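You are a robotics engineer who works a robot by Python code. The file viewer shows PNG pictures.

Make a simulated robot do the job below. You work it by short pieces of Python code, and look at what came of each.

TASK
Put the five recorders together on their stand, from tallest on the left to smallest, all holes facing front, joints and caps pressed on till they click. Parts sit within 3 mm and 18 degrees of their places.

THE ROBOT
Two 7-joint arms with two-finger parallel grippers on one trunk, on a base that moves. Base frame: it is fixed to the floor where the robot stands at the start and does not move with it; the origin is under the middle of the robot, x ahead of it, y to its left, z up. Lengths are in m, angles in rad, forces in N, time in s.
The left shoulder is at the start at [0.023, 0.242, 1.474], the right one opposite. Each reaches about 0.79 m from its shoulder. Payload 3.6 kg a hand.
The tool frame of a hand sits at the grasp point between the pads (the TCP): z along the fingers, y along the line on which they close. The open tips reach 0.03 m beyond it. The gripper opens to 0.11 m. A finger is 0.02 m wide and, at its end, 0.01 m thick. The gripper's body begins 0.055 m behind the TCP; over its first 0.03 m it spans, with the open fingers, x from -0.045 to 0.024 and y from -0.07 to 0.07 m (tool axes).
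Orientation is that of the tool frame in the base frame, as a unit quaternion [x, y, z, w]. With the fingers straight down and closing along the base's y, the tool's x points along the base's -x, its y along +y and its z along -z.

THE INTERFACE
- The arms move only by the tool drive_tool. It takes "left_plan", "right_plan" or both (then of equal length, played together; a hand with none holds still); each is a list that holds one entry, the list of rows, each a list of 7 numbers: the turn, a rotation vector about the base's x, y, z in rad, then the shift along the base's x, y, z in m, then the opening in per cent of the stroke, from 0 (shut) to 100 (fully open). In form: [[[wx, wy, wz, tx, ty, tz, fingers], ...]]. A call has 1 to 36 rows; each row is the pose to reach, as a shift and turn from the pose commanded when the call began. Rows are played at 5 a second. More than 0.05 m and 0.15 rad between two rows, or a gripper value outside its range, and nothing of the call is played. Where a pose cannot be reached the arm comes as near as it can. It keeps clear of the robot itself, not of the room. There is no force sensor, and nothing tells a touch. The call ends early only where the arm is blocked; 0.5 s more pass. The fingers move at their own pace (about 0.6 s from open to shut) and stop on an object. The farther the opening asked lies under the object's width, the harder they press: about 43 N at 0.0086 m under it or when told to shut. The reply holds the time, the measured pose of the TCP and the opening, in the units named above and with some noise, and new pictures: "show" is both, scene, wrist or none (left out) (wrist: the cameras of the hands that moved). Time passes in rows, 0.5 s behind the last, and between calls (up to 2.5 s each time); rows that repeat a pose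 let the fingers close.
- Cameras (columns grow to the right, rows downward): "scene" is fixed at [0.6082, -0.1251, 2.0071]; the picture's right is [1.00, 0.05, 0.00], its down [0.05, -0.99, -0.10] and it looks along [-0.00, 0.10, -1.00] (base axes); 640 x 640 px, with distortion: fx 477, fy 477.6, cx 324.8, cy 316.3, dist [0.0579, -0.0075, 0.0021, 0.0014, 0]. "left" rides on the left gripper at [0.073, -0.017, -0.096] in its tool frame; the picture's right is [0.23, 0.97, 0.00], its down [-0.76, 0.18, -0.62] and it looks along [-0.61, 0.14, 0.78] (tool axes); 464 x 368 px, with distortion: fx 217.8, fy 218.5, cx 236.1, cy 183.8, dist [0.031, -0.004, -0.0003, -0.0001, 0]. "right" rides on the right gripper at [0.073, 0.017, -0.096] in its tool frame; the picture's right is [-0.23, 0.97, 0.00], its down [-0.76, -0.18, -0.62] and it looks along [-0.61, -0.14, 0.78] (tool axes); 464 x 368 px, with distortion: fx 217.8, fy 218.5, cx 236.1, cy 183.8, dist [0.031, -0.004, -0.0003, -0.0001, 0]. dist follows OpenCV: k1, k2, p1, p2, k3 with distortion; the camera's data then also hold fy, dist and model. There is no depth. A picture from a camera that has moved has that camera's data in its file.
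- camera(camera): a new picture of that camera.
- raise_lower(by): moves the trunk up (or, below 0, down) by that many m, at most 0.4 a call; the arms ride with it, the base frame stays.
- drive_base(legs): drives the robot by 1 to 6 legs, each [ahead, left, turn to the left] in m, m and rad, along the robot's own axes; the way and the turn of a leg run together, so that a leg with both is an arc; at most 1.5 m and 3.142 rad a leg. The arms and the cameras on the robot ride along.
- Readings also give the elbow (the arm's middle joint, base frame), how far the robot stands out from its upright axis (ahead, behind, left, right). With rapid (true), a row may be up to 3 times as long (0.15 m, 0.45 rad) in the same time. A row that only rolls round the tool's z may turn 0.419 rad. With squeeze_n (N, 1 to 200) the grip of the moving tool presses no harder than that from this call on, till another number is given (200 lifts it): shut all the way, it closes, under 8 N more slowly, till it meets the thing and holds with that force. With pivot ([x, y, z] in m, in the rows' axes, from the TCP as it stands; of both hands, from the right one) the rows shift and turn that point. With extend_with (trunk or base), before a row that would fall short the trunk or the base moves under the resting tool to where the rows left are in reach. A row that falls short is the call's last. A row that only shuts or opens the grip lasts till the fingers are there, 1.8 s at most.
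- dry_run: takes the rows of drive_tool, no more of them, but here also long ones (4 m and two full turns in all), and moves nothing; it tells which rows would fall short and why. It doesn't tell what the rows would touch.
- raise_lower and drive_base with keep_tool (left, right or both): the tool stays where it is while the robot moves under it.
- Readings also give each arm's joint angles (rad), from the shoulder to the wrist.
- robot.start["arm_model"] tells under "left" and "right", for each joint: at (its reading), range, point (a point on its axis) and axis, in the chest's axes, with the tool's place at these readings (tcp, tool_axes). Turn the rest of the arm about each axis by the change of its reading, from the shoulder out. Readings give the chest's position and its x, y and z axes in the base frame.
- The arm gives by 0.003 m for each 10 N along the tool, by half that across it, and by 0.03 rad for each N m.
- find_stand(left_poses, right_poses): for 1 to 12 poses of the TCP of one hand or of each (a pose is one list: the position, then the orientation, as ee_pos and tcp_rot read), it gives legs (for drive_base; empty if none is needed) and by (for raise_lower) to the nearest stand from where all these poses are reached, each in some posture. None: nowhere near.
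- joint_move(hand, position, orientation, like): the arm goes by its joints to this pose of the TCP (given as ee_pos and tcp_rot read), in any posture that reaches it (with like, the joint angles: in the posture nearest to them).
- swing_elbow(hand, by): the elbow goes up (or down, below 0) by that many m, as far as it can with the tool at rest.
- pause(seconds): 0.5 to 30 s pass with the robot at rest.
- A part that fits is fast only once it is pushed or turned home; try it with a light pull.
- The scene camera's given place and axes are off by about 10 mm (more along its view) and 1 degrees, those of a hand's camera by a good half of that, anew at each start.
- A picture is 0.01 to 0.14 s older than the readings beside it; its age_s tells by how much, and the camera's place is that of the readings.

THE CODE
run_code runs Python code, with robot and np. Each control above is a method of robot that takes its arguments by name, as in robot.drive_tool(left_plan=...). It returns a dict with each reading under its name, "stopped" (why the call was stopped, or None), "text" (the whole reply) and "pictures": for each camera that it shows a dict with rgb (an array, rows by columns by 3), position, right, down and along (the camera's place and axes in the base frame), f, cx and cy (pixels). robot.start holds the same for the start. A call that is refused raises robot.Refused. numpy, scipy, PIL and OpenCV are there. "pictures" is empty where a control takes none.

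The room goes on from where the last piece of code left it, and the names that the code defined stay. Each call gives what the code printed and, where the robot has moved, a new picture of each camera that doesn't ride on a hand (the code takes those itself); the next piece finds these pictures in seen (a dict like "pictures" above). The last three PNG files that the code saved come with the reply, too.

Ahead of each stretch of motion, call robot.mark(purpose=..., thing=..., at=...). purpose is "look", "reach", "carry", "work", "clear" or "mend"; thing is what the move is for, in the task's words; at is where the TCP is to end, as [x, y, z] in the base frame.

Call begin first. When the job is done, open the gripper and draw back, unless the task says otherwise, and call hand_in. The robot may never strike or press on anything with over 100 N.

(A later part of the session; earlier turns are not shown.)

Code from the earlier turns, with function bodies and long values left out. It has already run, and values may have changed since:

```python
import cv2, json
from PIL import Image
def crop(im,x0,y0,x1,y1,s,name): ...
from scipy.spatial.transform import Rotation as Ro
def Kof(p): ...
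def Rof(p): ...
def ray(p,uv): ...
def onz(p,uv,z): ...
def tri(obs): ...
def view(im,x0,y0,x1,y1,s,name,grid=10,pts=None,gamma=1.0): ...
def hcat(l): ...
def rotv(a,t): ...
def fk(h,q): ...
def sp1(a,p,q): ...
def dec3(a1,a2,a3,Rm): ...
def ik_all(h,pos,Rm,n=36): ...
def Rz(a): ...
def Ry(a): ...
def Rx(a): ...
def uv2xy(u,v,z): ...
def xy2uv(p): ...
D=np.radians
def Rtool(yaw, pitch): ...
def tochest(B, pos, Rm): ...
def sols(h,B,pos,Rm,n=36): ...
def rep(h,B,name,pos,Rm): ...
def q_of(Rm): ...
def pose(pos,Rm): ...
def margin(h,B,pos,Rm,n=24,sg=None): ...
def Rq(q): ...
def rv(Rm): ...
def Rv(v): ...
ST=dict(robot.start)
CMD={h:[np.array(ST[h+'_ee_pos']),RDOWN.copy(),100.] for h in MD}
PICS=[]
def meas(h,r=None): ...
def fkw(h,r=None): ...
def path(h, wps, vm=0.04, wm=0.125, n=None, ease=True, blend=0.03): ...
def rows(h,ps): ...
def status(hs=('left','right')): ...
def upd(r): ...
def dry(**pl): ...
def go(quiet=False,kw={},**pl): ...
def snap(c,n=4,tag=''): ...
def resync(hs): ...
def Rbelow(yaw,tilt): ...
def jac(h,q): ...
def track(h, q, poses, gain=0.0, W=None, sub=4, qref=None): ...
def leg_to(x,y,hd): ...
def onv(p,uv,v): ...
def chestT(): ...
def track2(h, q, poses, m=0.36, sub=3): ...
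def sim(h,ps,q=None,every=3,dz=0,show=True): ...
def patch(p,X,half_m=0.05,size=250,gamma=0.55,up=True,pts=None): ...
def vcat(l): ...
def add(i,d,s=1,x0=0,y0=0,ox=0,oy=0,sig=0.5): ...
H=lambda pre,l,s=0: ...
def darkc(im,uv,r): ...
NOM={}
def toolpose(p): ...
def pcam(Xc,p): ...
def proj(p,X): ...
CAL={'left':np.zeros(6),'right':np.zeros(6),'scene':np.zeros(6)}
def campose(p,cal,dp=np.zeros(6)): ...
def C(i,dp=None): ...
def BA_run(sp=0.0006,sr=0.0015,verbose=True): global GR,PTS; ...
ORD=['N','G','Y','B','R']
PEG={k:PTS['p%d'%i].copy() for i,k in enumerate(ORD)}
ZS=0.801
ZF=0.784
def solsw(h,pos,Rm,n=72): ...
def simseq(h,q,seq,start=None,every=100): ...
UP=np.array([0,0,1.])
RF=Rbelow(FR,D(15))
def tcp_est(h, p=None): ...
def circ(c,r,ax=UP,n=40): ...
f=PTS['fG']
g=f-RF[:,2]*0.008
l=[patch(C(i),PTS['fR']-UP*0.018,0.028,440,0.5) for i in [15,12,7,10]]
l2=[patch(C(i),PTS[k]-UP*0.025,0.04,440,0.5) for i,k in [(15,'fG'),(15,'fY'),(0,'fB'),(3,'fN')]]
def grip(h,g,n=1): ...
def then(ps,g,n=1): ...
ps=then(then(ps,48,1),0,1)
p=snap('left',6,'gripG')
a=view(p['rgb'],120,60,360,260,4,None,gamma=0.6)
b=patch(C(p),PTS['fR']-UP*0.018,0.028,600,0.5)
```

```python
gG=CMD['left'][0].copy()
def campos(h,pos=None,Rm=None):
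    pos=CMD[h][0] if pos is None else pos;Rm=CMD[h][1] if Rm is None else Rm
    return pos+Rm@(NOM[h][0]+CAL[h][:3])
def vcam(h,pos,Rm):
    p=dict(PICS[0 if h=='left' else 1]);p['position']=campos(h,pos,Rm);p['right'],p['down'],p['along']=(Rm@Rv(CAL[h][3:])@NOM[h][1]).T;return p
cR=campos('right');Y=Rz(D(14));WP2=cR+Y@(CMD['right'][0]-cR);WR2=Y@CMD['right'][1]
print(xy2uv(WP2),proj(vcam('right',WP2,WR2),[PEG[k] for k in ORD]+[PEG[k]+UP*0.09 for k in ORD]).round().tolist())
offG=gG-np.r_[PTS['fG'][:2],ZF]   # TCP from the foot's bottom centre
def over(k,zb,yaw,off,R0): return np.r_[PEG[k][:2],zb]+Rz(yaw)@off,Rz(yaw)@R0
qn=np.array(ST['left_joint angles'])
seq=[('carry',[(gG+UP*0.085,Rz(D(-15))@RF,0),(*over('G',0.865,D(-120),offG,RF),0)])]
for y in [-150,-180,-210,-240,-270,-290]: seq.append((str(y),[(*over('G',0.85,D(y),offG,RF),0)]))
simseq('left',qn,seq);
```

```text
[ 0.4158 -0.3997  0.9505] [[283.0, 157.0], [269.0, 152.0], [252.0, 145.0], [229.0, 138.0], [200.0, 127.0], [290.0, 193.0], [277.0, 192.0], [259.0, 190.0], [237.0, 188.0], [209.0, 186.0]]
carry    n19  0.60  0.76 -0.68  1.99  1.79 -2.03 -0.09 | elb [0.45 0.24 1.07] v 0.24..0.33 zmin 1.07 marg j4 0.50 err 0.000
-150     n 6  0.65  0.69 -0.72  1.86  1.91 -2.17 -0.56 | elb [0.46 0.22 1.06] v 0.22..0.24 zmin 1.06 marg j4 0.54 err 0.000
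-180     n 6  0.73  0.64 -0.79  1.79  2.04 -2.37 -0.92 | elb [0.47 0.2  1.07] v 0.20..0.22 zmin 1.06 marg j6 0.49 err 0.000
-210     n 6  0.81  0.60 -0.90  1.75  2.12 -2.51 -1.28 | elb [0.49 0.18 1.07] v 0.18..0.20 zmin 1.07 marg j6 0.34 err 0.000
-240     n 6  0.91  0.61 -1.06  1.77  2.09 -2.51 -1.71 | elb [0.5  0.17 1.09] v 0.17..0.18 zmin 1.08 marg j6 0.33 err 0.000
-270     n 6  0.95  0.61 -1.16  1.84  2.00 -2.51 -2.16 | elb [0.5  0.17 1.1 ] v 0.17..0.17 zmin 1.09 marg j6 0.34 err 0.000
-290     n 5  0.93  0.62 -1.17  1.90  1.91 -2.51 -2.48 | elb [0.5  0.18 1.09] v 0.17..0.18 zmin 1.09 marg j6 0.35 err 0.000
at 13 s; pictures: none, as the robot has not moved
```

```python
tp,tR=over('G',0.865,D(-120),offG,RF)
pl=path('left',[(gG+UP*0.085,Rz(D(-15))@RF,0),(tp,tR,0)])
for x in pl: x[2]=0
pr=path('right',[(WP2,WR2,100)],n=8)
d=dry(left=pl)
if 'every row' in d['text']:
    robot.mark(purpose='carry',thing='green foot joint',at=tp.tolist())
    go(left=pl,right=pr)
    pL=snap('left',4,'overG');pR=snap('right',8,'overG');print(pL['id'],pR['id'])
    Image.fromarray(hcat([view(pL['rgb'],0,0,464,300,2,None,grid=0,gamma=0.7),patch(C(pR),np.r_[PEG['G'][:2],0.88],0.09,700,0.6)])).save('a.png')
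    view(pR['rgb'],0,0,464,300,2,'b.png',grid=0)
```

```text
dry: every row is in reach
left pos [0.5464 0.0429 0.9428] err mm [-0.4 -0.4  1.1] rot err [-0.001  0.004  0.002] w 0.0269 
   q [0.599, 0.757, -0.679, 1.993, 1.796, -2.028, -0.08] elbow uv [0.455 0.241 1.066]
right pos [ 0.4841 -0.3156  0.9502] err mm [ 0.8 -0.9 -0.3] rot err [ 0.003  0.001 -0.002] w 0.1102 
   q [0.635, 0.841, -0.789, 1.826, 1.96, -1.335, -0.592] elbow uv [ 0.07  -0.573  1.084]
t 16.9 base [0.1108, -0.0574, -0.244] chest [0.1403, -0.0675, 1.266]
17 18
at 17 s; pictures: scene, a.png, b.png
```

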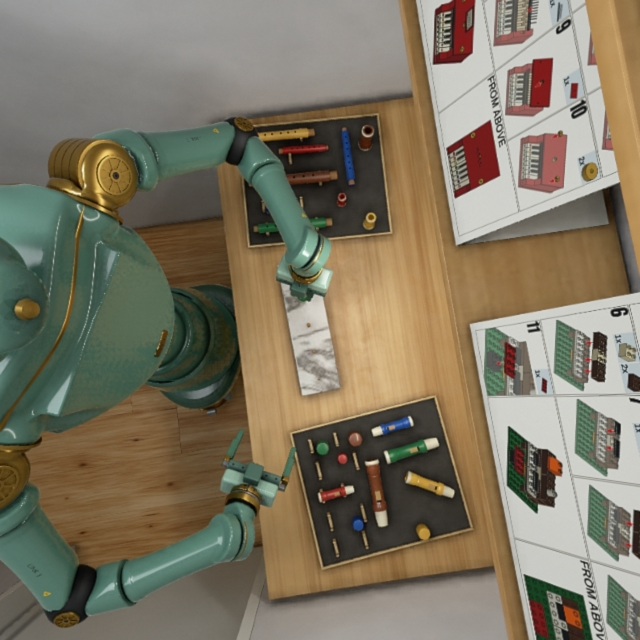

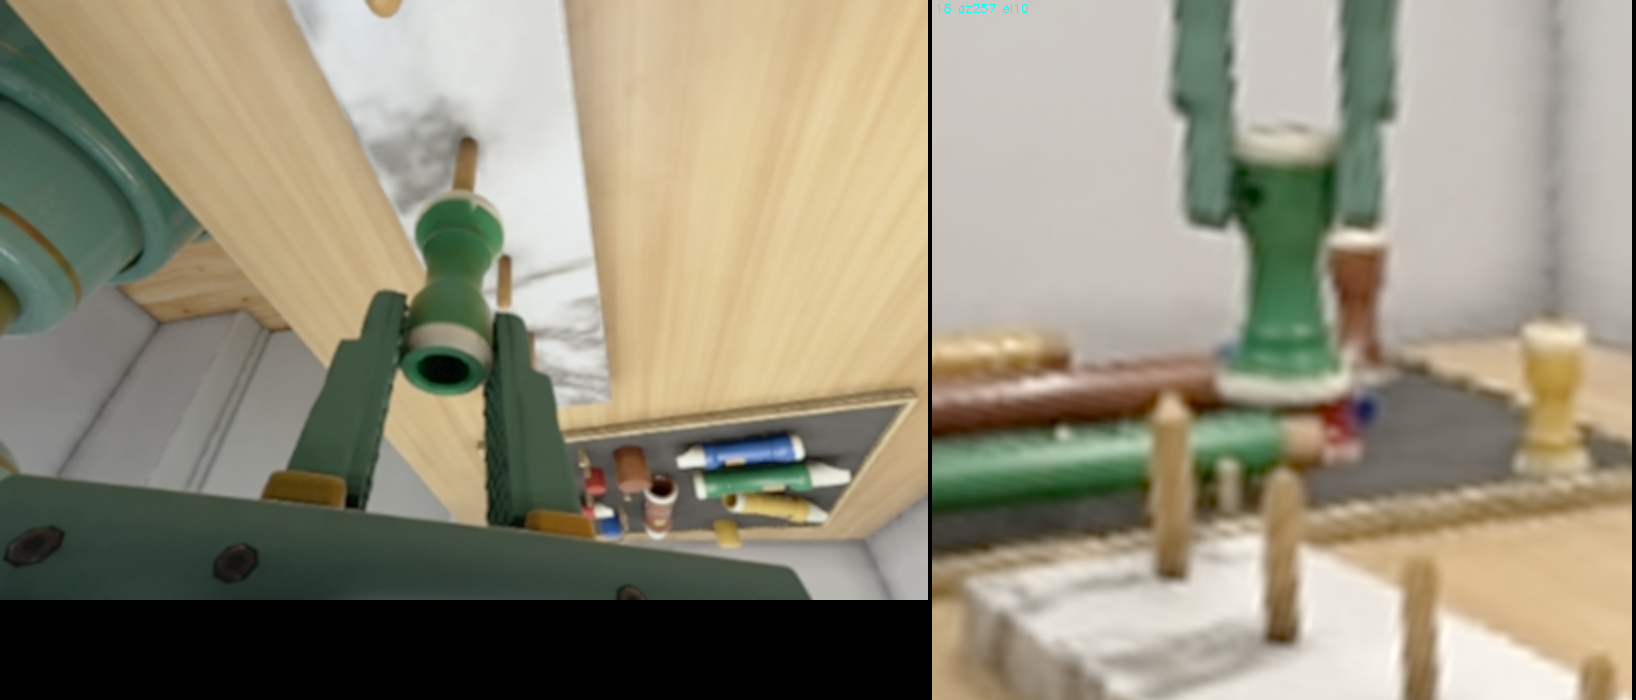

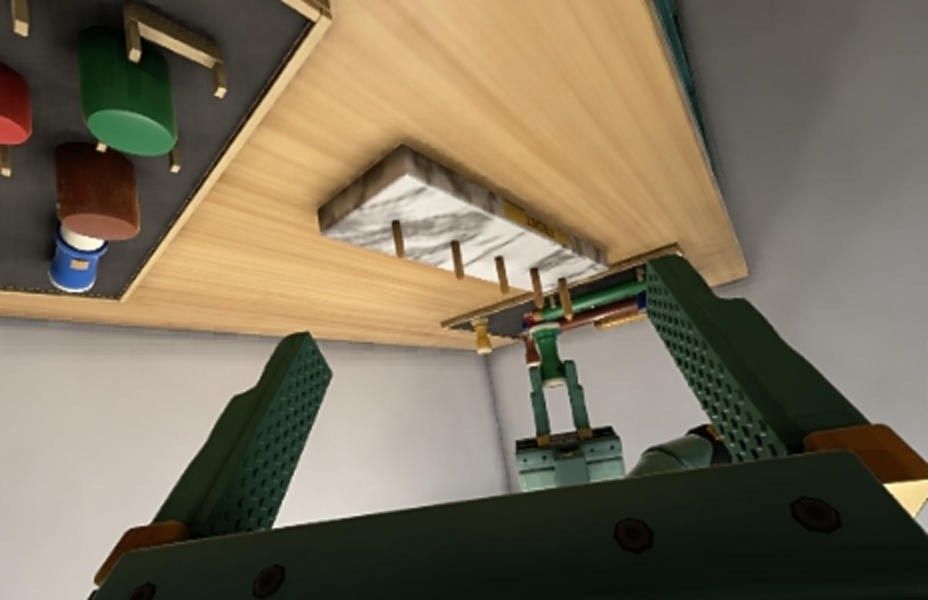

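```python
def samp(im,uv):
    uv=np.asarray(uv,np.float32);sh=uv.shape[:-1];u=uv.reshape(-1,1,2)
    return cv2.remap(im.astype(np.float32),u[...,0].copy(),u[...,1].copy(),cv2.INTER_CUBIC,borderMode=cv2.BORDER_REPLICATE).reshape(*sh,3)
def ortho(p,X,ax=UP,w=0.04,h0=-0.04,h1=0.04,s=6000,gamma=0.6,marks=[],grid=0.005):
    # picture resampled onto the plane through X that holds ax and faces the camera; ticks in mm
    ax=ax/np.linalg.norm(ax);v=X-p['position'];r=np.cross(v,ax);r/=np.linalg.norm(r)
    a=np.arange(-w,w,1/s);b=np.arange(h1,h0,-1/s)
    G=X+a[None,:,None]*r+b[:,None,None]*ax
    uv=proj(p,G.reshape(-1,3)).reshape(len(b),len(a),2).astype(np.float32)
    c=cv2.remap(p['rgb'],uv[...,0].copy(),uv[...,1].copy(),cv2.INTER_CUBIC);c=np.ascontiguousarray((255*(c/255.)**gamma).astype(np.uint8))
    for t in np.arange(np.ceil(-w/grid),w/grid):
        x=int(round((t*grid+w)*s));cv2.line(c,(x,0),(x,6),(0,255,255),1)
        if t%2==0: cv2.putText(c,'%d'%round(t*grid*1e3),(x-8,18),0,0.35,(0,255,255),1)
    for t in np.arange(np.ceil(h0/grid),h1/grid):
        y=int(round((h1-t*grid)*s));cv2.line(c,(0,y),(6,y),(0,255,255),1)
        if t%2==0: cv2.putText(c,'%d'%round(t*grid*1e3),(8,y+4),0,0.35,(0,255,255),1)
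    for y in range(0,len(b),8): c[y:y+2,int(round(w*s))]=(255,0,255)
    n=np.cross(r,ax)
    for M in marks:
        for q in np.atleast_2d(M):
            d=q-p['position'];Q=p['position']+d*((X-p['position'])@n)/(d@n)-X
            x,y=int(round((Q@r+w)*s)),int(round((h1-Q@ax)*s))
            if 0<=x<len(a)-1 and 0<=y<len(b)-1: c[y:y+2,x:x+2]=(255,0,255)
    cv2.putText(c,'%d az%.0f el%.0f'%(p['id'],np.degrees(np.arctan2(-v[1],-v[0]))%360,np.degrees(np.arctan2(-v[2],np.hypot(v[0],v[1])))),(3,len(b)-6),0,0.45,(0,255,255),1)
    return c
def save(l,name='a.png'): Image.fromarray(hcat(l) if isinstance(l,list) else l).save(name)
X=np.r_[PEG['G'][:2],ZS]
save([ortho(C(18),X,w=0.035,h0=-0.01,h1=0.15),ortho(C(17),X,w=0.035,h0=-0.02,h1=0.16),ortho(C(16),np.r_[PTS['fG'][:2],ZF],w=0.035,h0=-0.03,h1=0.10),ortho(C(13),np.r_[PTS['fG'][:2],ZF],w=0.035,h0=-0.03,h1=0.10)])
save([ortho(C(18),np.r_[PEG[k][:2],ZS],w=0.02,h0=-0.01,h1=0.06,s=8000) for k in ORD],'b.png')
```

```text
at 17 s; pictures: a.png, b.png
```

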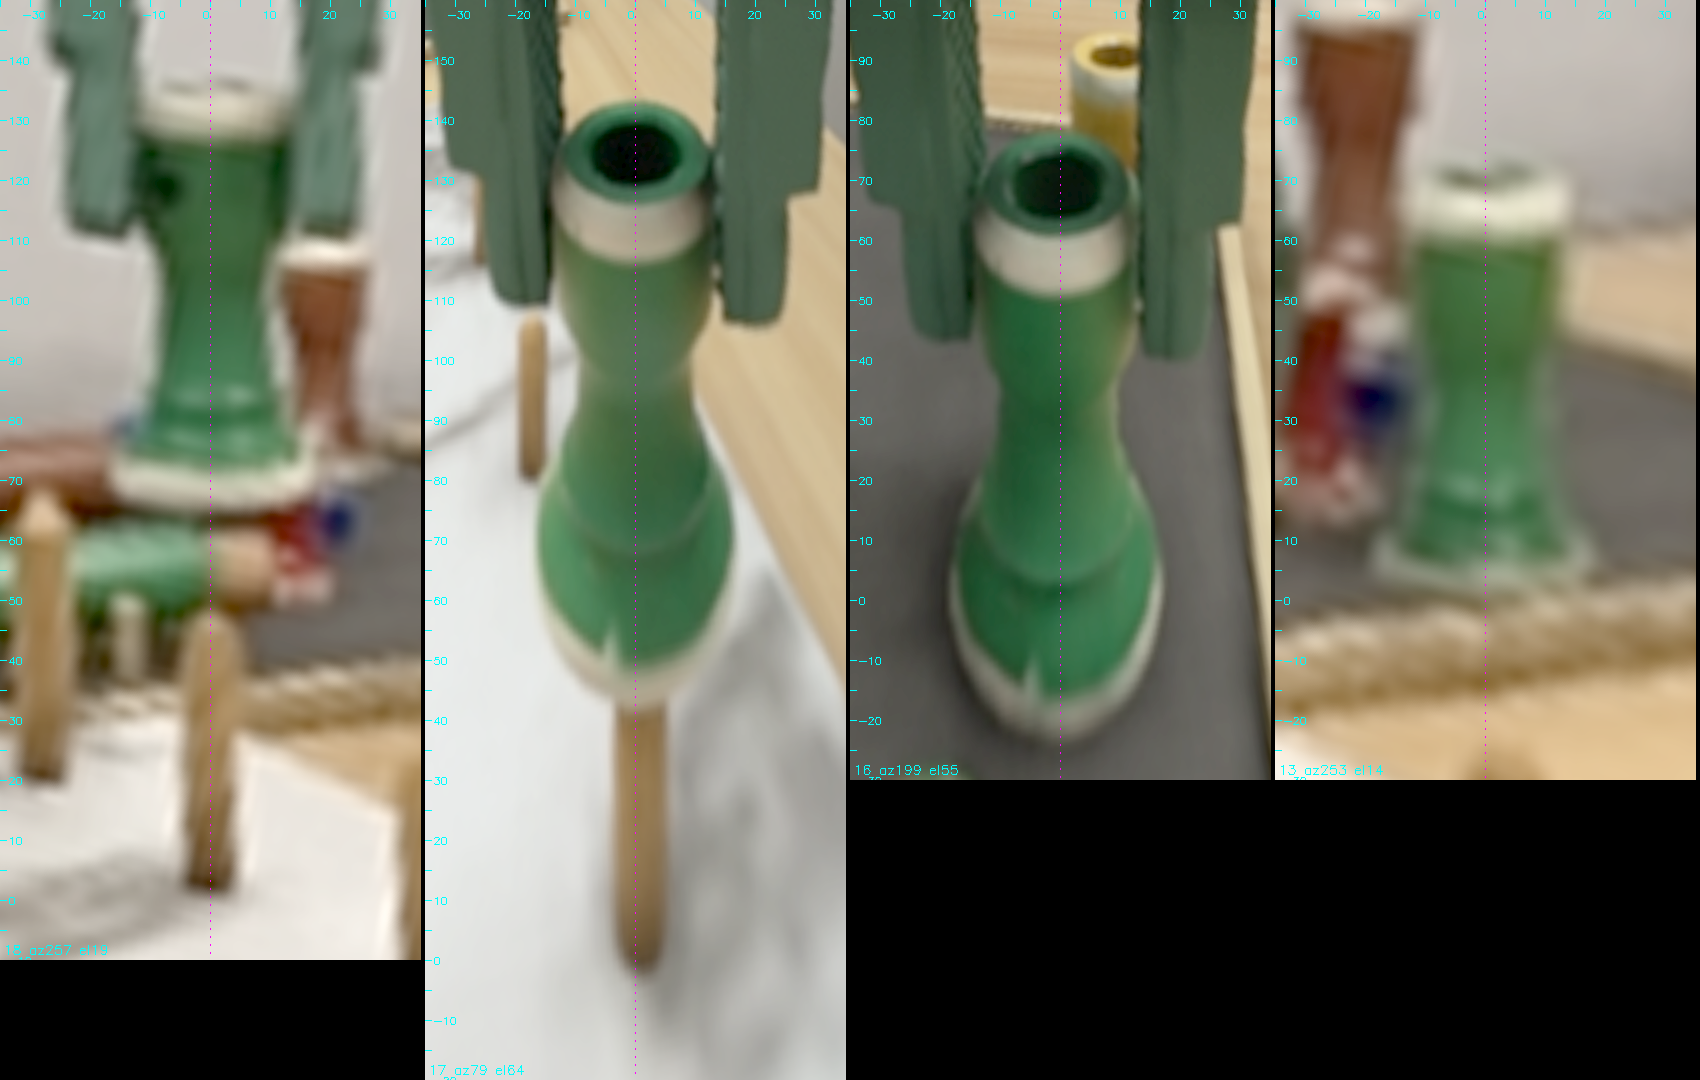

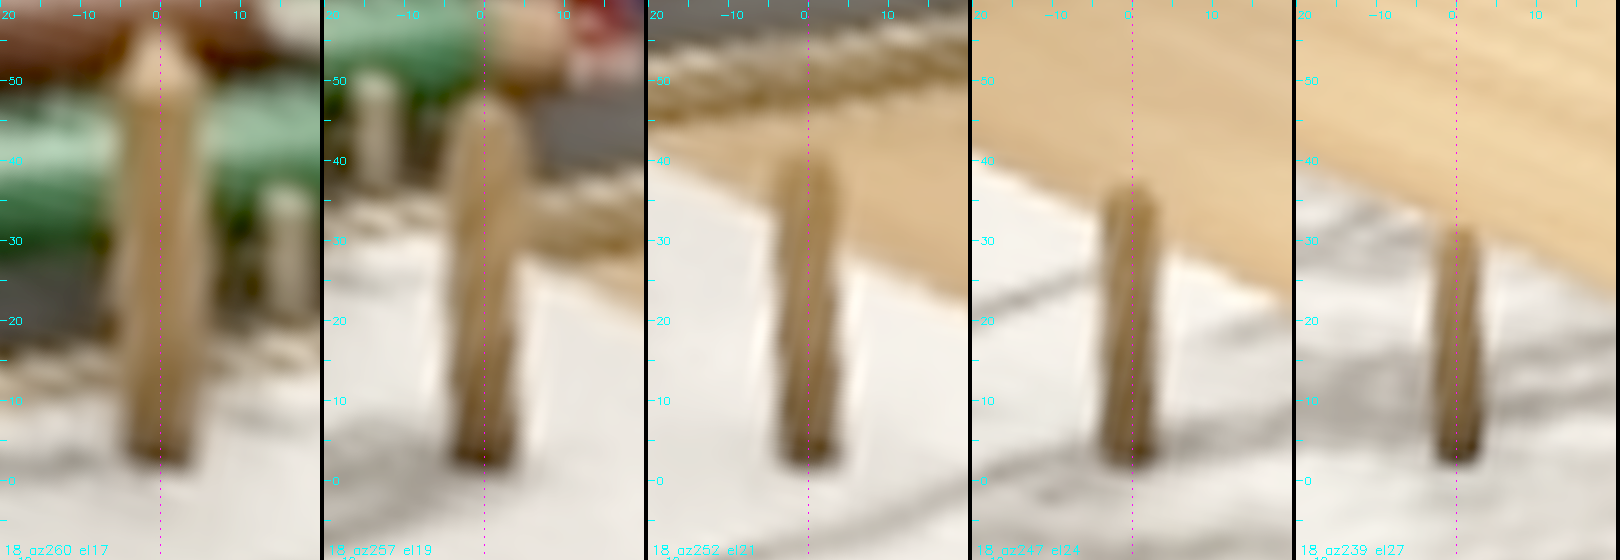

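```python
def az(a): return np.array([np.cos(D(a)),np.sin(D(a)),0])
ZF=0.788;ZS=0.803
offG=gG-np.r_[PTS['fG'][:2],ZF]
cor=az(168)*0.0007
a,Ra=over('G',0.856,D(-140),offG,RF);b,_=over('G',0.833,D(-140),offG,RF)
ps=path('left',[(a+cor,Ra,0),(b+cor,Ra,0)],vm=0.012,blend=0.003)
go(left=ps)
pL=snap('left',4,'inG');pR=snap('right',6,'inG');print(pL['id'],pR['id'],(tcp_est('left',pL)[0]-CMD['left'][0])*1e3)
X=np.r_[PEG['G'][:2],ZS]
save([ortho(C(pR),X,w=0.035,h0=-0.01,h1=0.12),ortho(C(pL),X,w=0.035,h0=-0.02,h1=0.13)])
```

```text
left pos [0.5479 0.043  0.9074] err mm [ 1.2 -0.2  1.7] rot err [0.    0.006 0.002] w 0.0267 
   q [0.579, 0.688, -0.688, 1.864, 1.803, -2.079, -0.473] elbow uv [0.448 0.228 1.05 ]
t 18.8 base [0.1108, -0.0574, -0.244] chest [0.1431, -0.0683, 1.2642]
19 20 [ 1.0699 -0.6536  1.3795]
at 19 s; pictures: scene, a.png
```

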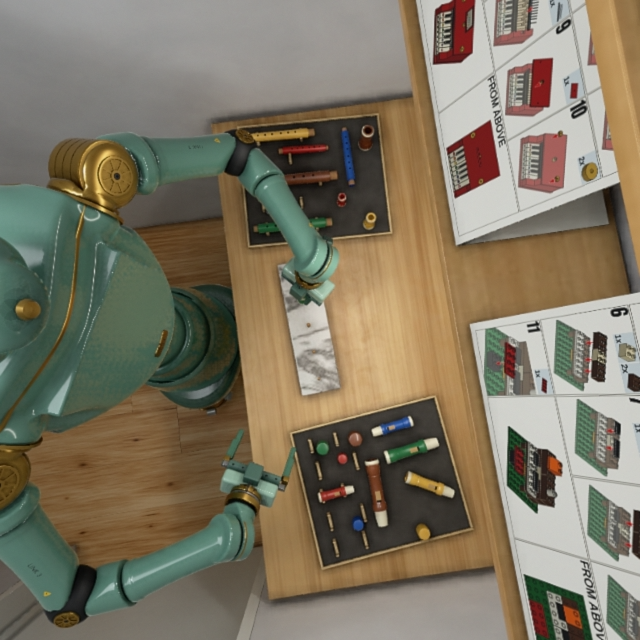

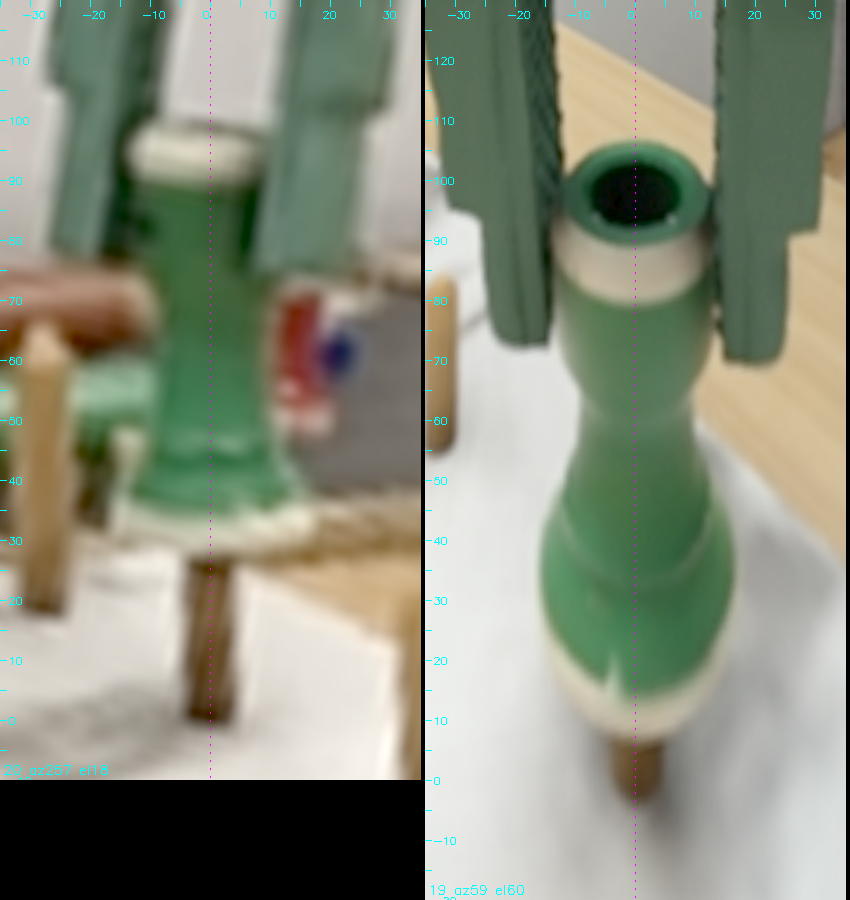

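```python
def rel(h,d,g=None,**k): 
    ps=path(h,[(CMD[h][0]+np.array(d),CMD[h][1],CMD[h][2])],**k)
    if g is not None:
        for x in ps: x[2]=g
    return ps
robot.mark(purpose='work',thing='green foot joint',at=(CMD['left'][0]-UP*0.035).tolist())
go(left=rel('left',-UP*0.035,vm=0.01))
pL=snap('left',4,'setG');pR=snap('right',6,'setG');print(pL['id'],pR['id'],(tcp_est('left',pL)[0]-CMD['left'][0])*1e3)
save([ortho(C(pR),X,w=0.035,h0=-0.01,h1=0.1),ortho(C(pL),X,w=0.035,h0=-0.035,h1=0.1)])
```

```text
left pos [0.5484 0.0444 0.8751] err mm [1.7 1.2 4.4] rot err [-0.003  0.005  0.004] w 0.0252 
   q [0.513, 0.641, -0.654, 1.791, 1.7, -2.028, -0.579] elbow uv [0.438 0.222 1.036]
t 20.2 base [0.1108, -0.0573, -0.244] chest [0.141, -0.0659, 1.2645]
21 22 [2.0784 1.8288 4.3045]
at 20 s; pictures: scene, a.png
```

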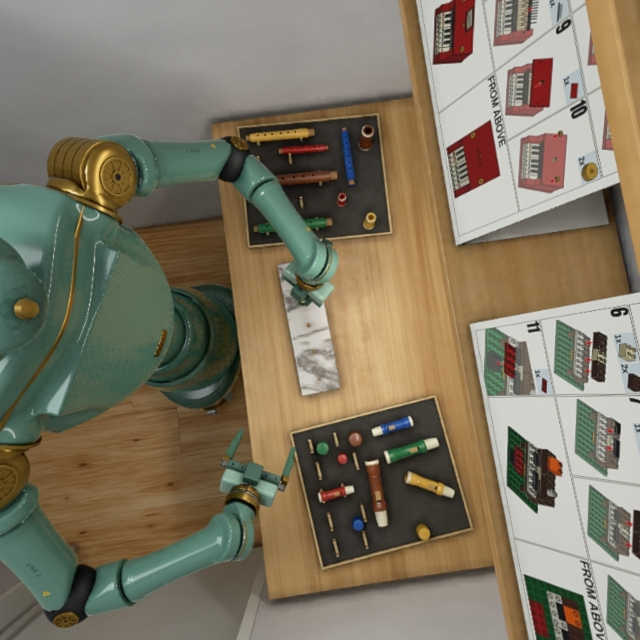

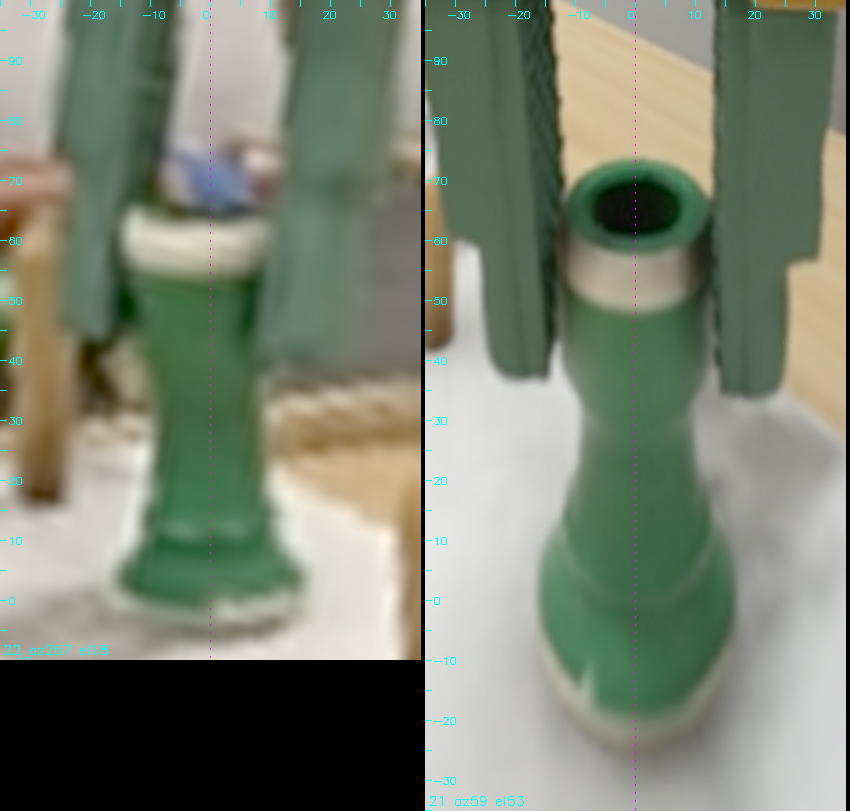

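```python
z0=tcp_est('left',pL)[0]
go(left=rel('left',UP*0.0062))
pL=snap('left',4,'pullG');pR=snap('right',6,'pullG');print(pL['id'],pR['id'],(tcp_est('left',pL)[0]-CMD['left'][0])*1e3,(tcp_est('left',pL)[0]-z0)*1e3)
save([ortho(C(22),X,w=0.03,h0=-0.01,h1=0.1),ortho(C(pR),X,w=0.03,h0=-0.01,h1=0.1),ortho(C(21),X,w=0.03,h0=-0.035,h1=0.1),ortho(C(pL),X,w=0.03,h0=-0.035,h1=0.1)])
save([view(PICS[i]['rgb'],185,85,265,210,6,None,gamma=0.7) for i in (19,21,pL['id'])],'b.png')
```

```text
left pos [0.5481 0.0443 0.8753] err mm [ 1.4  1.1 -1.6] rot err [0.    0.002 0.004] w 0.0252 
   q [0.511, 0.646, -0.658, 1.805, 1.698, -2.028, -0.569] elbow uv [0.432 0.222 1.036]
t 20.6 base [0.1108, -0.0574, -0.244] chest [0.1425, -0.0671, 1.2636]
23 24 [ 1.1959  0.8594 -1.6323] [-0.8825 -0.9694  0.2633]
at 21 s; pictures: scene, a.png, b.png
```

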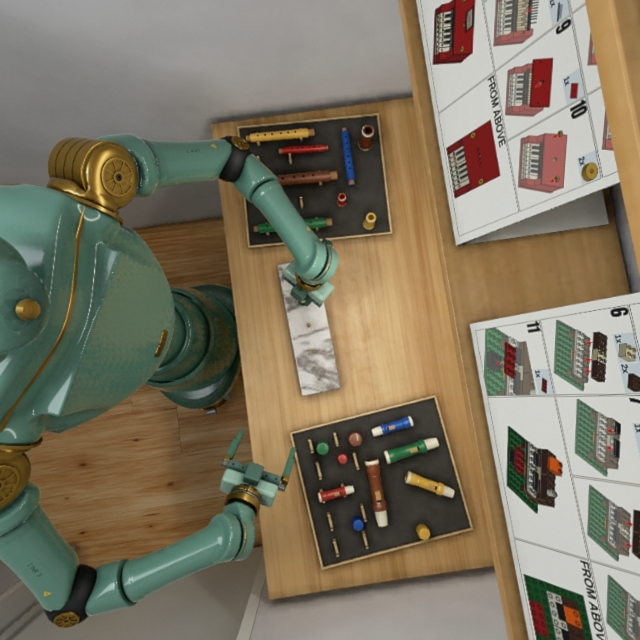

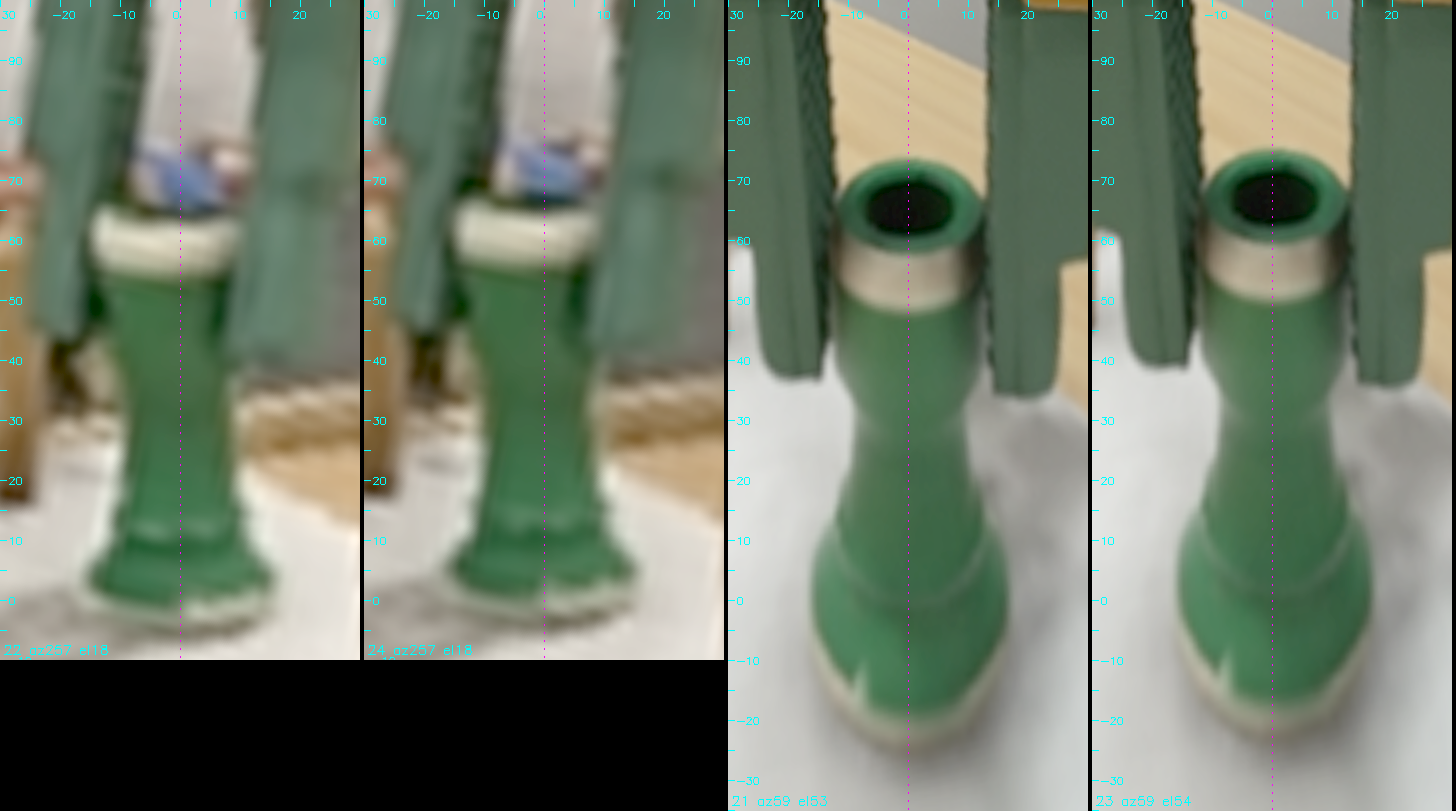

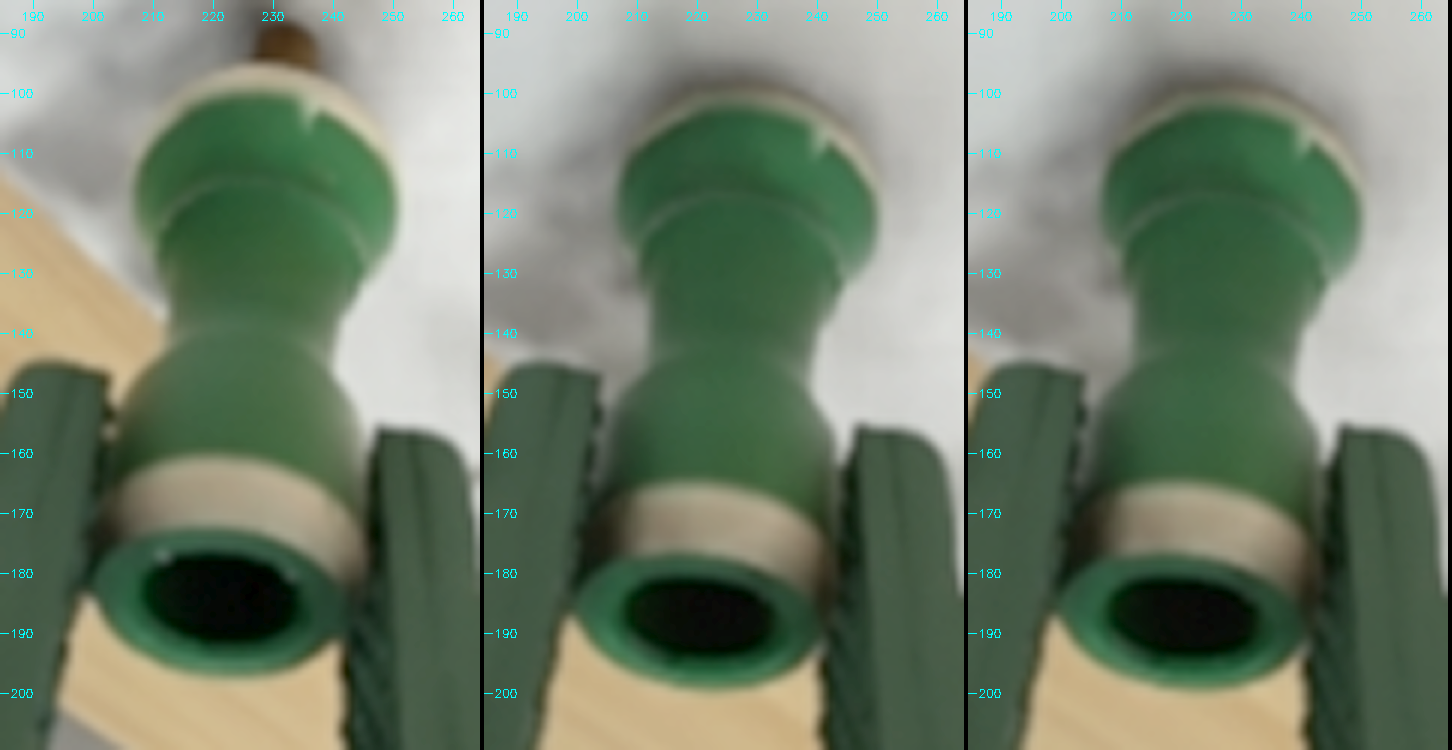

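```python
def hit_cyl(p,uv,c,r,ax=UP):
    d=ray(p,uv)[0];o=p['position']-c;ax=ax/np.linalg.norm(ax)
    dp=d-ax*(d@ax);op=o-ax*(o@ax);A=dp@dp;B=2*dp@op;Cc=op@op-r*r;disc=B*B-4*A*Cc
    t=(-B-np.sqrt(max(disc,0)))/(2*A);Q=o+t*d
    return np.degrees(np.arctan2(Q[1],Q[0]))%360,Q@ax,disc>0
for i,uv,cen,z in [(19,(236,103),(221.5,184.7),0.098),(21,(240.6,107.5),(220.6,187.7),0.065)]:
    p=C(i);c=onz(p,cen,ZS+z)[0];print(i,c,hit_cyl(p,uv,np.r_[PEG['G'][:2],ZS],0.0155),hit_cyl(p,uv,np.r_[c[:2],ZS],0.0155))
a,b=PICS[22]['rgb'],PICS[24]['rgb']
def shift(a,b,box):
    x0,y0,x1,y1=box;f=lambda im:cv2.cvtColor(im,cv2.COLOR_RGB2GRAY).astype(np.float32)
    T=f(a)[y0:y1,x0:x1];M=np.array([[1,0,x0],[0,1,y0]],np.float32)
    cc,M=cv2.findTransformECC(T,f(b),M,cv2.MOTION_TRANSLATION,(3,100,1e-6),None,1);return M[:,2]-[x0,y0],cc
print(proj(C(22),X+UP*0.03),shift(a,b,(261,135,277,168)),shift(a,b,(170,80,240,125)),shift(PICS[21]['rgb'],PICS[23]['rgb'],(100,20,200,120)))
save([view(PICS[i]['rgb'][::-1,::-1],464-295,368-195,464-245,368-125,10,None,grid=0,gamma=0.5) for i in (18,20,22)])
```

```text
19 [0.5464 0.0413 0.901 ] (np.float64(47.20533030211853), np.float64(0.039739705750434645), np.True_) (np.float64(47.834919109924314), np.float64(0.03990893471395737), np.True_)
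21 [0.5457 0.0407 0.868 ] (np.float64(31.94145345782469), np.float64(0.005366460306358983), np.True_) (np.float64(31.434627324792658), np.float64(0.004063049256708584), np.True_)
[[268.5567 147.3906]] (array([0.3945, 0.3082]), 0.9807716545648224) (array([0.5328, 0.5191]), 0.9960933814618621) (array([-0.0497, -0.2532]), 0.9995836599712398)
at 21 s; pictures: a.png
```

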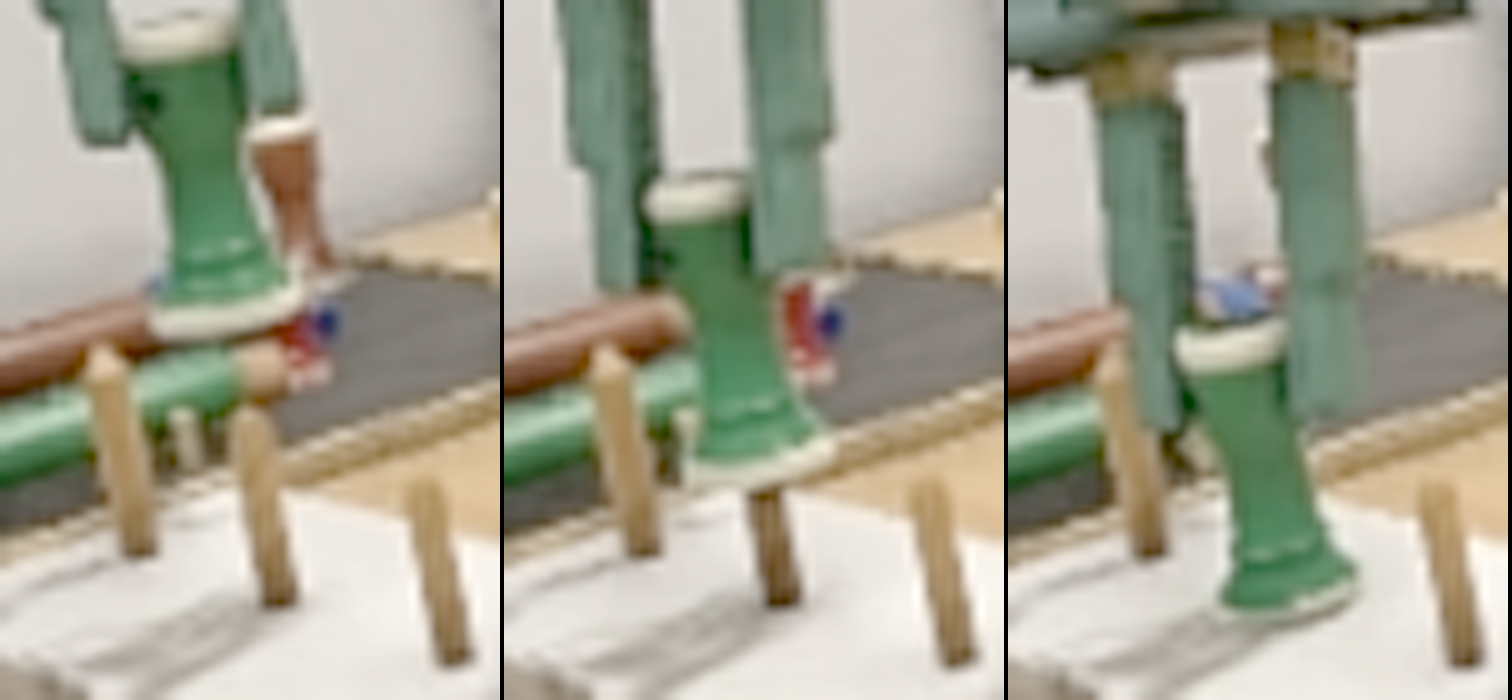

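```python
def seqpath(h,pre,wps,**k):
    s=CMD[h];CMD[h]=list(pre[-1])
    try: return pre+path(h,wps,**k)
    finally: CMD[h]=s
RY=CMD['left'][1].copy()
fY=PTS['fY'];gY=fY-RY[:,2]*0.008
ps=seqpath('left',grip('left',44,2),[(CMD['left'][0]+UP*0.06,RY,44),(gY+UP*0.075,RY,44),(gY+UP*0.025,RY,44)],vm=0.035,blend=0.025)
sim('left',ps,every=5)
d=dry(left=ps)
if 'every row' in d['text']:
    robot.mark(purpose='reach',thing='yellow foot joint',at=gY.tolist())
    go(left=ps)
    pL=snap('left',6,'preY');pR=snap('right',6,'preY');print(pL['id'],pR['id'],(tcp_est('left',pL)[0]-CMD['left'][0])*1e3)
    save([view(pL['rgb'],0,0,464,280,2,None,grid=0,gamma=0.7),ortho(C(pL),np.r_[fY[:2],ZF],w=0.025,h0=-0.03,h1=0.075),ortho(C(pR),X,w=0.025,h0=-0.01,h1=0.08)])
```

```text
0 [ 0.51  0.65 -0.66  1.81  1.7  -2.03 -0.57] elb [0.44 0.22 1.03] wr [ 0.58 -0.03  1.06] err 0.000
 5 [ 0.63  0.77 -0.62  1.83  1.93 -2.13 -0.53] elb [0.46 0.25 1.07] wr [0.62 0.01 1.12] err 0.000
10 [ 0.73  0.79 -0.46  1.3   1.93 -2.19 -1.03] elb [0.48 0.25 1.09] wr [0.74 0.12 1.11] err 0.000
14 [ 0.82  0.68 -0.42  0.87  1.68 -2.04 -1.43] elb [0.5  0.21 1.09] wr [0.78 0.15 1.06] err 0.000
left elbow v 0.21..0.25  zmin 1.03  max dq 0.16
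dry: every row is in reach
left pos [0.7074 0.2536 0.8764] err mm [ 1.2 -0.7  0.1] rot err [0.    0.002 0.004] w 0.0479 
   q [0.838, 0.674, -0.435, 0.85, 1.681, -2.03, -1.433] elbow uv [0.499 0.207 1.096]
t 24.3 base [0.1108, -0.0574, -0.244] chest [0.1423, -0.068, 1.2638]
25 26 [ 1.4515 -0.9898 -0.3164]
at 24 s; pictures: scene, a.png
```

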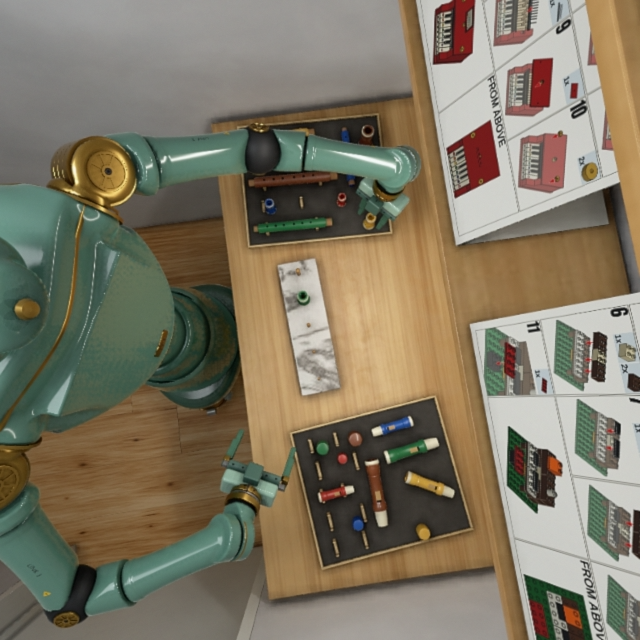

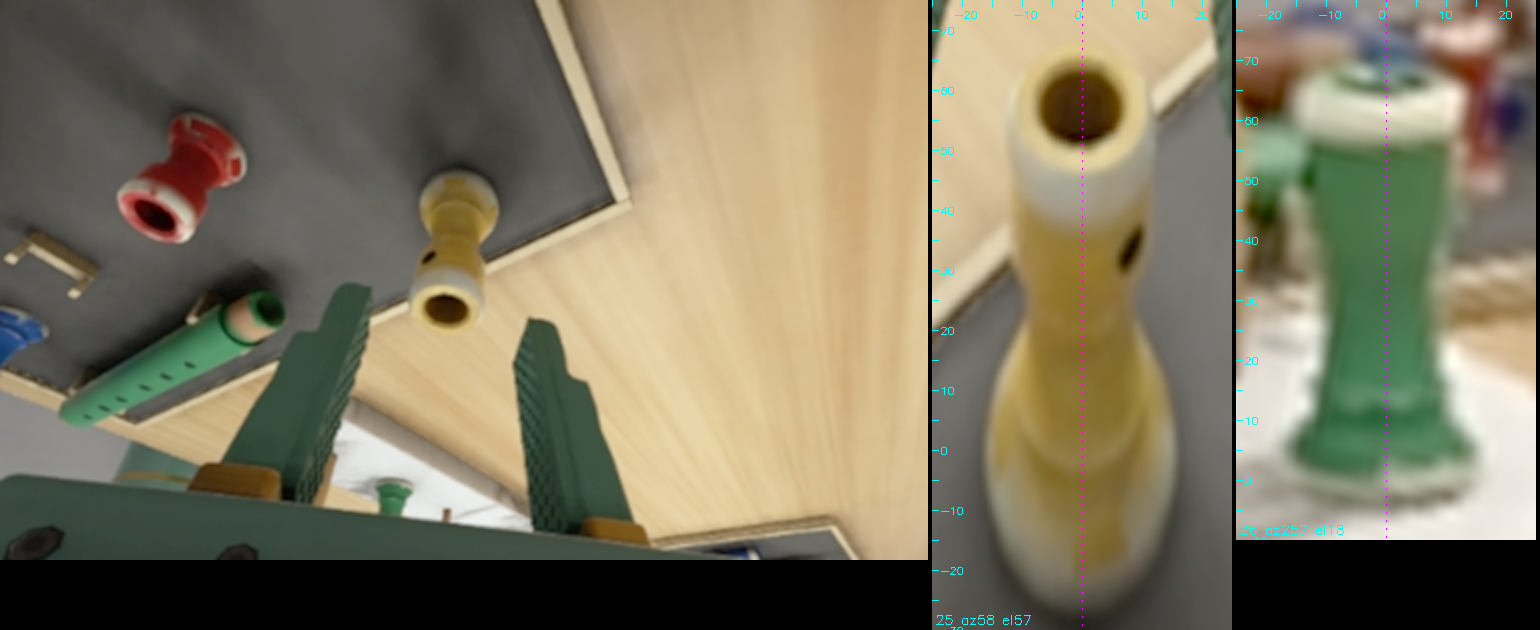

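```python
def hole_az(p,uv0,c,r,rad=3):
    uv=darkc(p['rgb'],uv0,rad);a,z,ok=hit_cyl(p,uv,c,r);return a,z,uv
p=C(25);cY=onz(p,(223.2,154.2),ZF+0.057)[0];print(cY,fY)
for r_ in (0.0105,0.011,0.0115): print(hole_az(p,(214.3,128.7),np.r_[cY[:2],ZF],r_))
ps=then(then(path('left',[(gY,RY,44)],vm=0.02),44),0)
go(left=ps)
pL=snap('left',6,'gripY');print(pL['id'],(tcp_est('left',pL)[0]-CMD['left'][0])*1e3)
save([view(pL['rgb'],170,80,280,220,6,None,gamma=0.7),ortho(C(pL),np.r_[fY[:2],ZF],w=0.025,h0=-0.03,h1=0.075)])
```

```text
[0.7054 0.2522 0.845 ] [0.705  0.2527 0.8435]
(np.float64(108.66654776498628), np.float64(0.04110891303277828), array([214.191 , 128.0263]))
(np.float64(105.10190527922833), np.float64(0.04211735602197027), array([214.191 , 128.0263]))
(np.float64(102.07519509917687), np.float64(0.04305533465888299), array([214.191 , 128.0263]))
left pos [0.7071 0.2541 0.8516] err mm [ 0.9 -0.2  0.3] rot err [0.002 0.003 0.007] w 0.0228 
   q [0.843, 0.639, -0.442, 0.754, 1.611, -1.941, -1.529] elbow uv [0.499 0.196 1.094]
t 25.9 base [0.1108, -0.0574, -0.244] chest [0.1421, -0.0682, 1.2638]
27 [ 0.3247 -0.6778  0.0589]
at 26 s; pictures: scene, a.png
```

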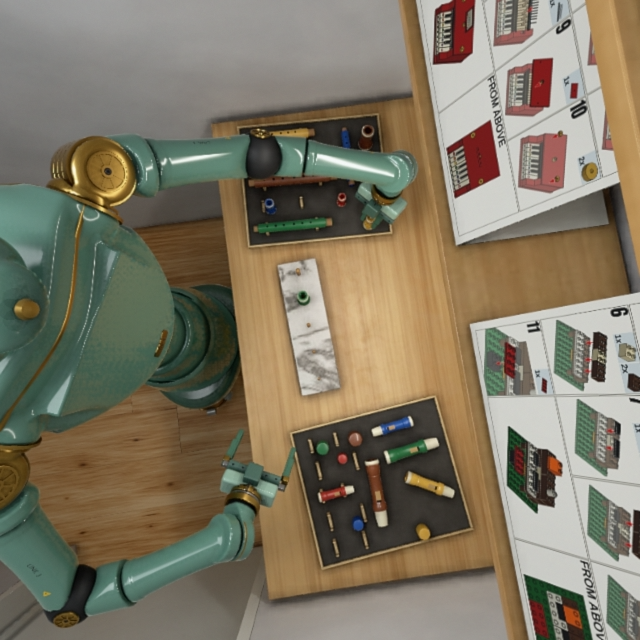

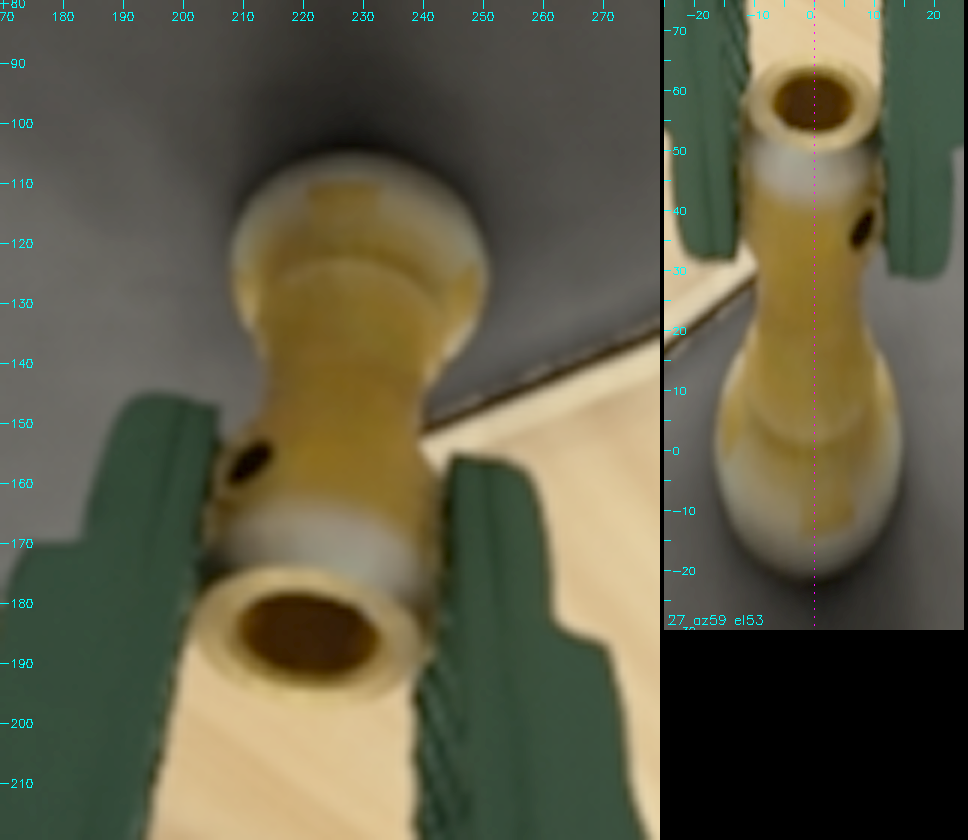

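```python
def carry_foot(k,yaw,zb,via=0.875,lift=0.07,f=None):
    f=PTS['f'+k] if f is None else f
    g,R0=CMD['left'][0].copy(),CMD['left'][1].copy();off=g-np.r_[f[:2],ZF]
    a,Ra=over(k,via,yaw,off,R0);b,_=over(k,zb,yaw,off,R0)
    ps=path('left',[(g+UP*lift,Rz(yaw*0.12)@R0,0),(a,Ra,0),(b,Ra,0)],blend=0.022)
    for x in ps: x[2]=0
    return ps
def look(k,tag,h0=-0.01,h1=0.12,z=None,hand='left',w=0.03,s=6000):
    X=np.r_[PEG[k][:2],ZS if z is None else z];pL=snap('left',4,tag);pR=snap('right',6,tag)
    print('pics',pL['id'],pR['id'],'err',(tcp_est(hand,pL if hand=='left' else pR)[0]-CMD[hand][0])*1e3)
    save([ortho(C(pR),X,w=w,h0=h0,h1=h1,s=s),ortho(C(pL),X,w=w,h0=h0,h1=h1,s=s),view(pL['rgb'],120,40,340,250,3,None,gamma=0.7)])
    return pL,pR
ps=carry_foot('Y',D(81),0.856,via=0.88);sim('left',ps,every=5)
d=dry(left=ps)
if 'every row' in d['text']:
    robot.mark(purpose='carry',thing='yellow foot joint',at=ps[-1][0].tolist())
    go(left=ps);pL,pR=look('Y','overY')
```

```text
0 [ 0.82  0.67 -0.43  0.85  1.66 -1.99 -1.42] elb [0.49 0.21 1.09] wr [0.78 0.15 1.05] err 0.000
 5 [ 0.61  0.82 -0.46  1.58  1.78 -1.95 -0.36] elb [0.46 0.26 1.08] wr [0.68 0.08 1.11] err 0.000
10 [ 0.61  0.66 -0.7   1.98  1.51 -1.99  0.76] elb [0.46 0.22 1.05] wr [ 0.56 -0.04  1.12] err 0.000
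13 [ 0.6   0.55 -0.8   1.99  1.36 -2.03  1.07] elb [0.45 0.18 1.03] wr [ 0.52 -0.09  1.1 ] err 0.000
left elbow v 0.18..0.26  zmin 1.03  max dq 0.24
dry: every row is in reach
left pos [ 0.5602 -0.0237  0.9186] err mm [-1.4 -0.8 -0.7] rot err [-0.003 -0.001  0.003] w 0.0228 
   q [0.595, 0.541, -0.792, 1.988, 1.353, -2.033, 1.068] elbow uv [0.445 0.184 1.03 ]
t 29.1 base [0.1108, -0.0574, -0.244] chest [0.1418, -0.0671, 1.2629]
pics 28 29 err [-0.7308  0.1925 -0.836 ]
at 29 s; pictures: scene, a.png
```

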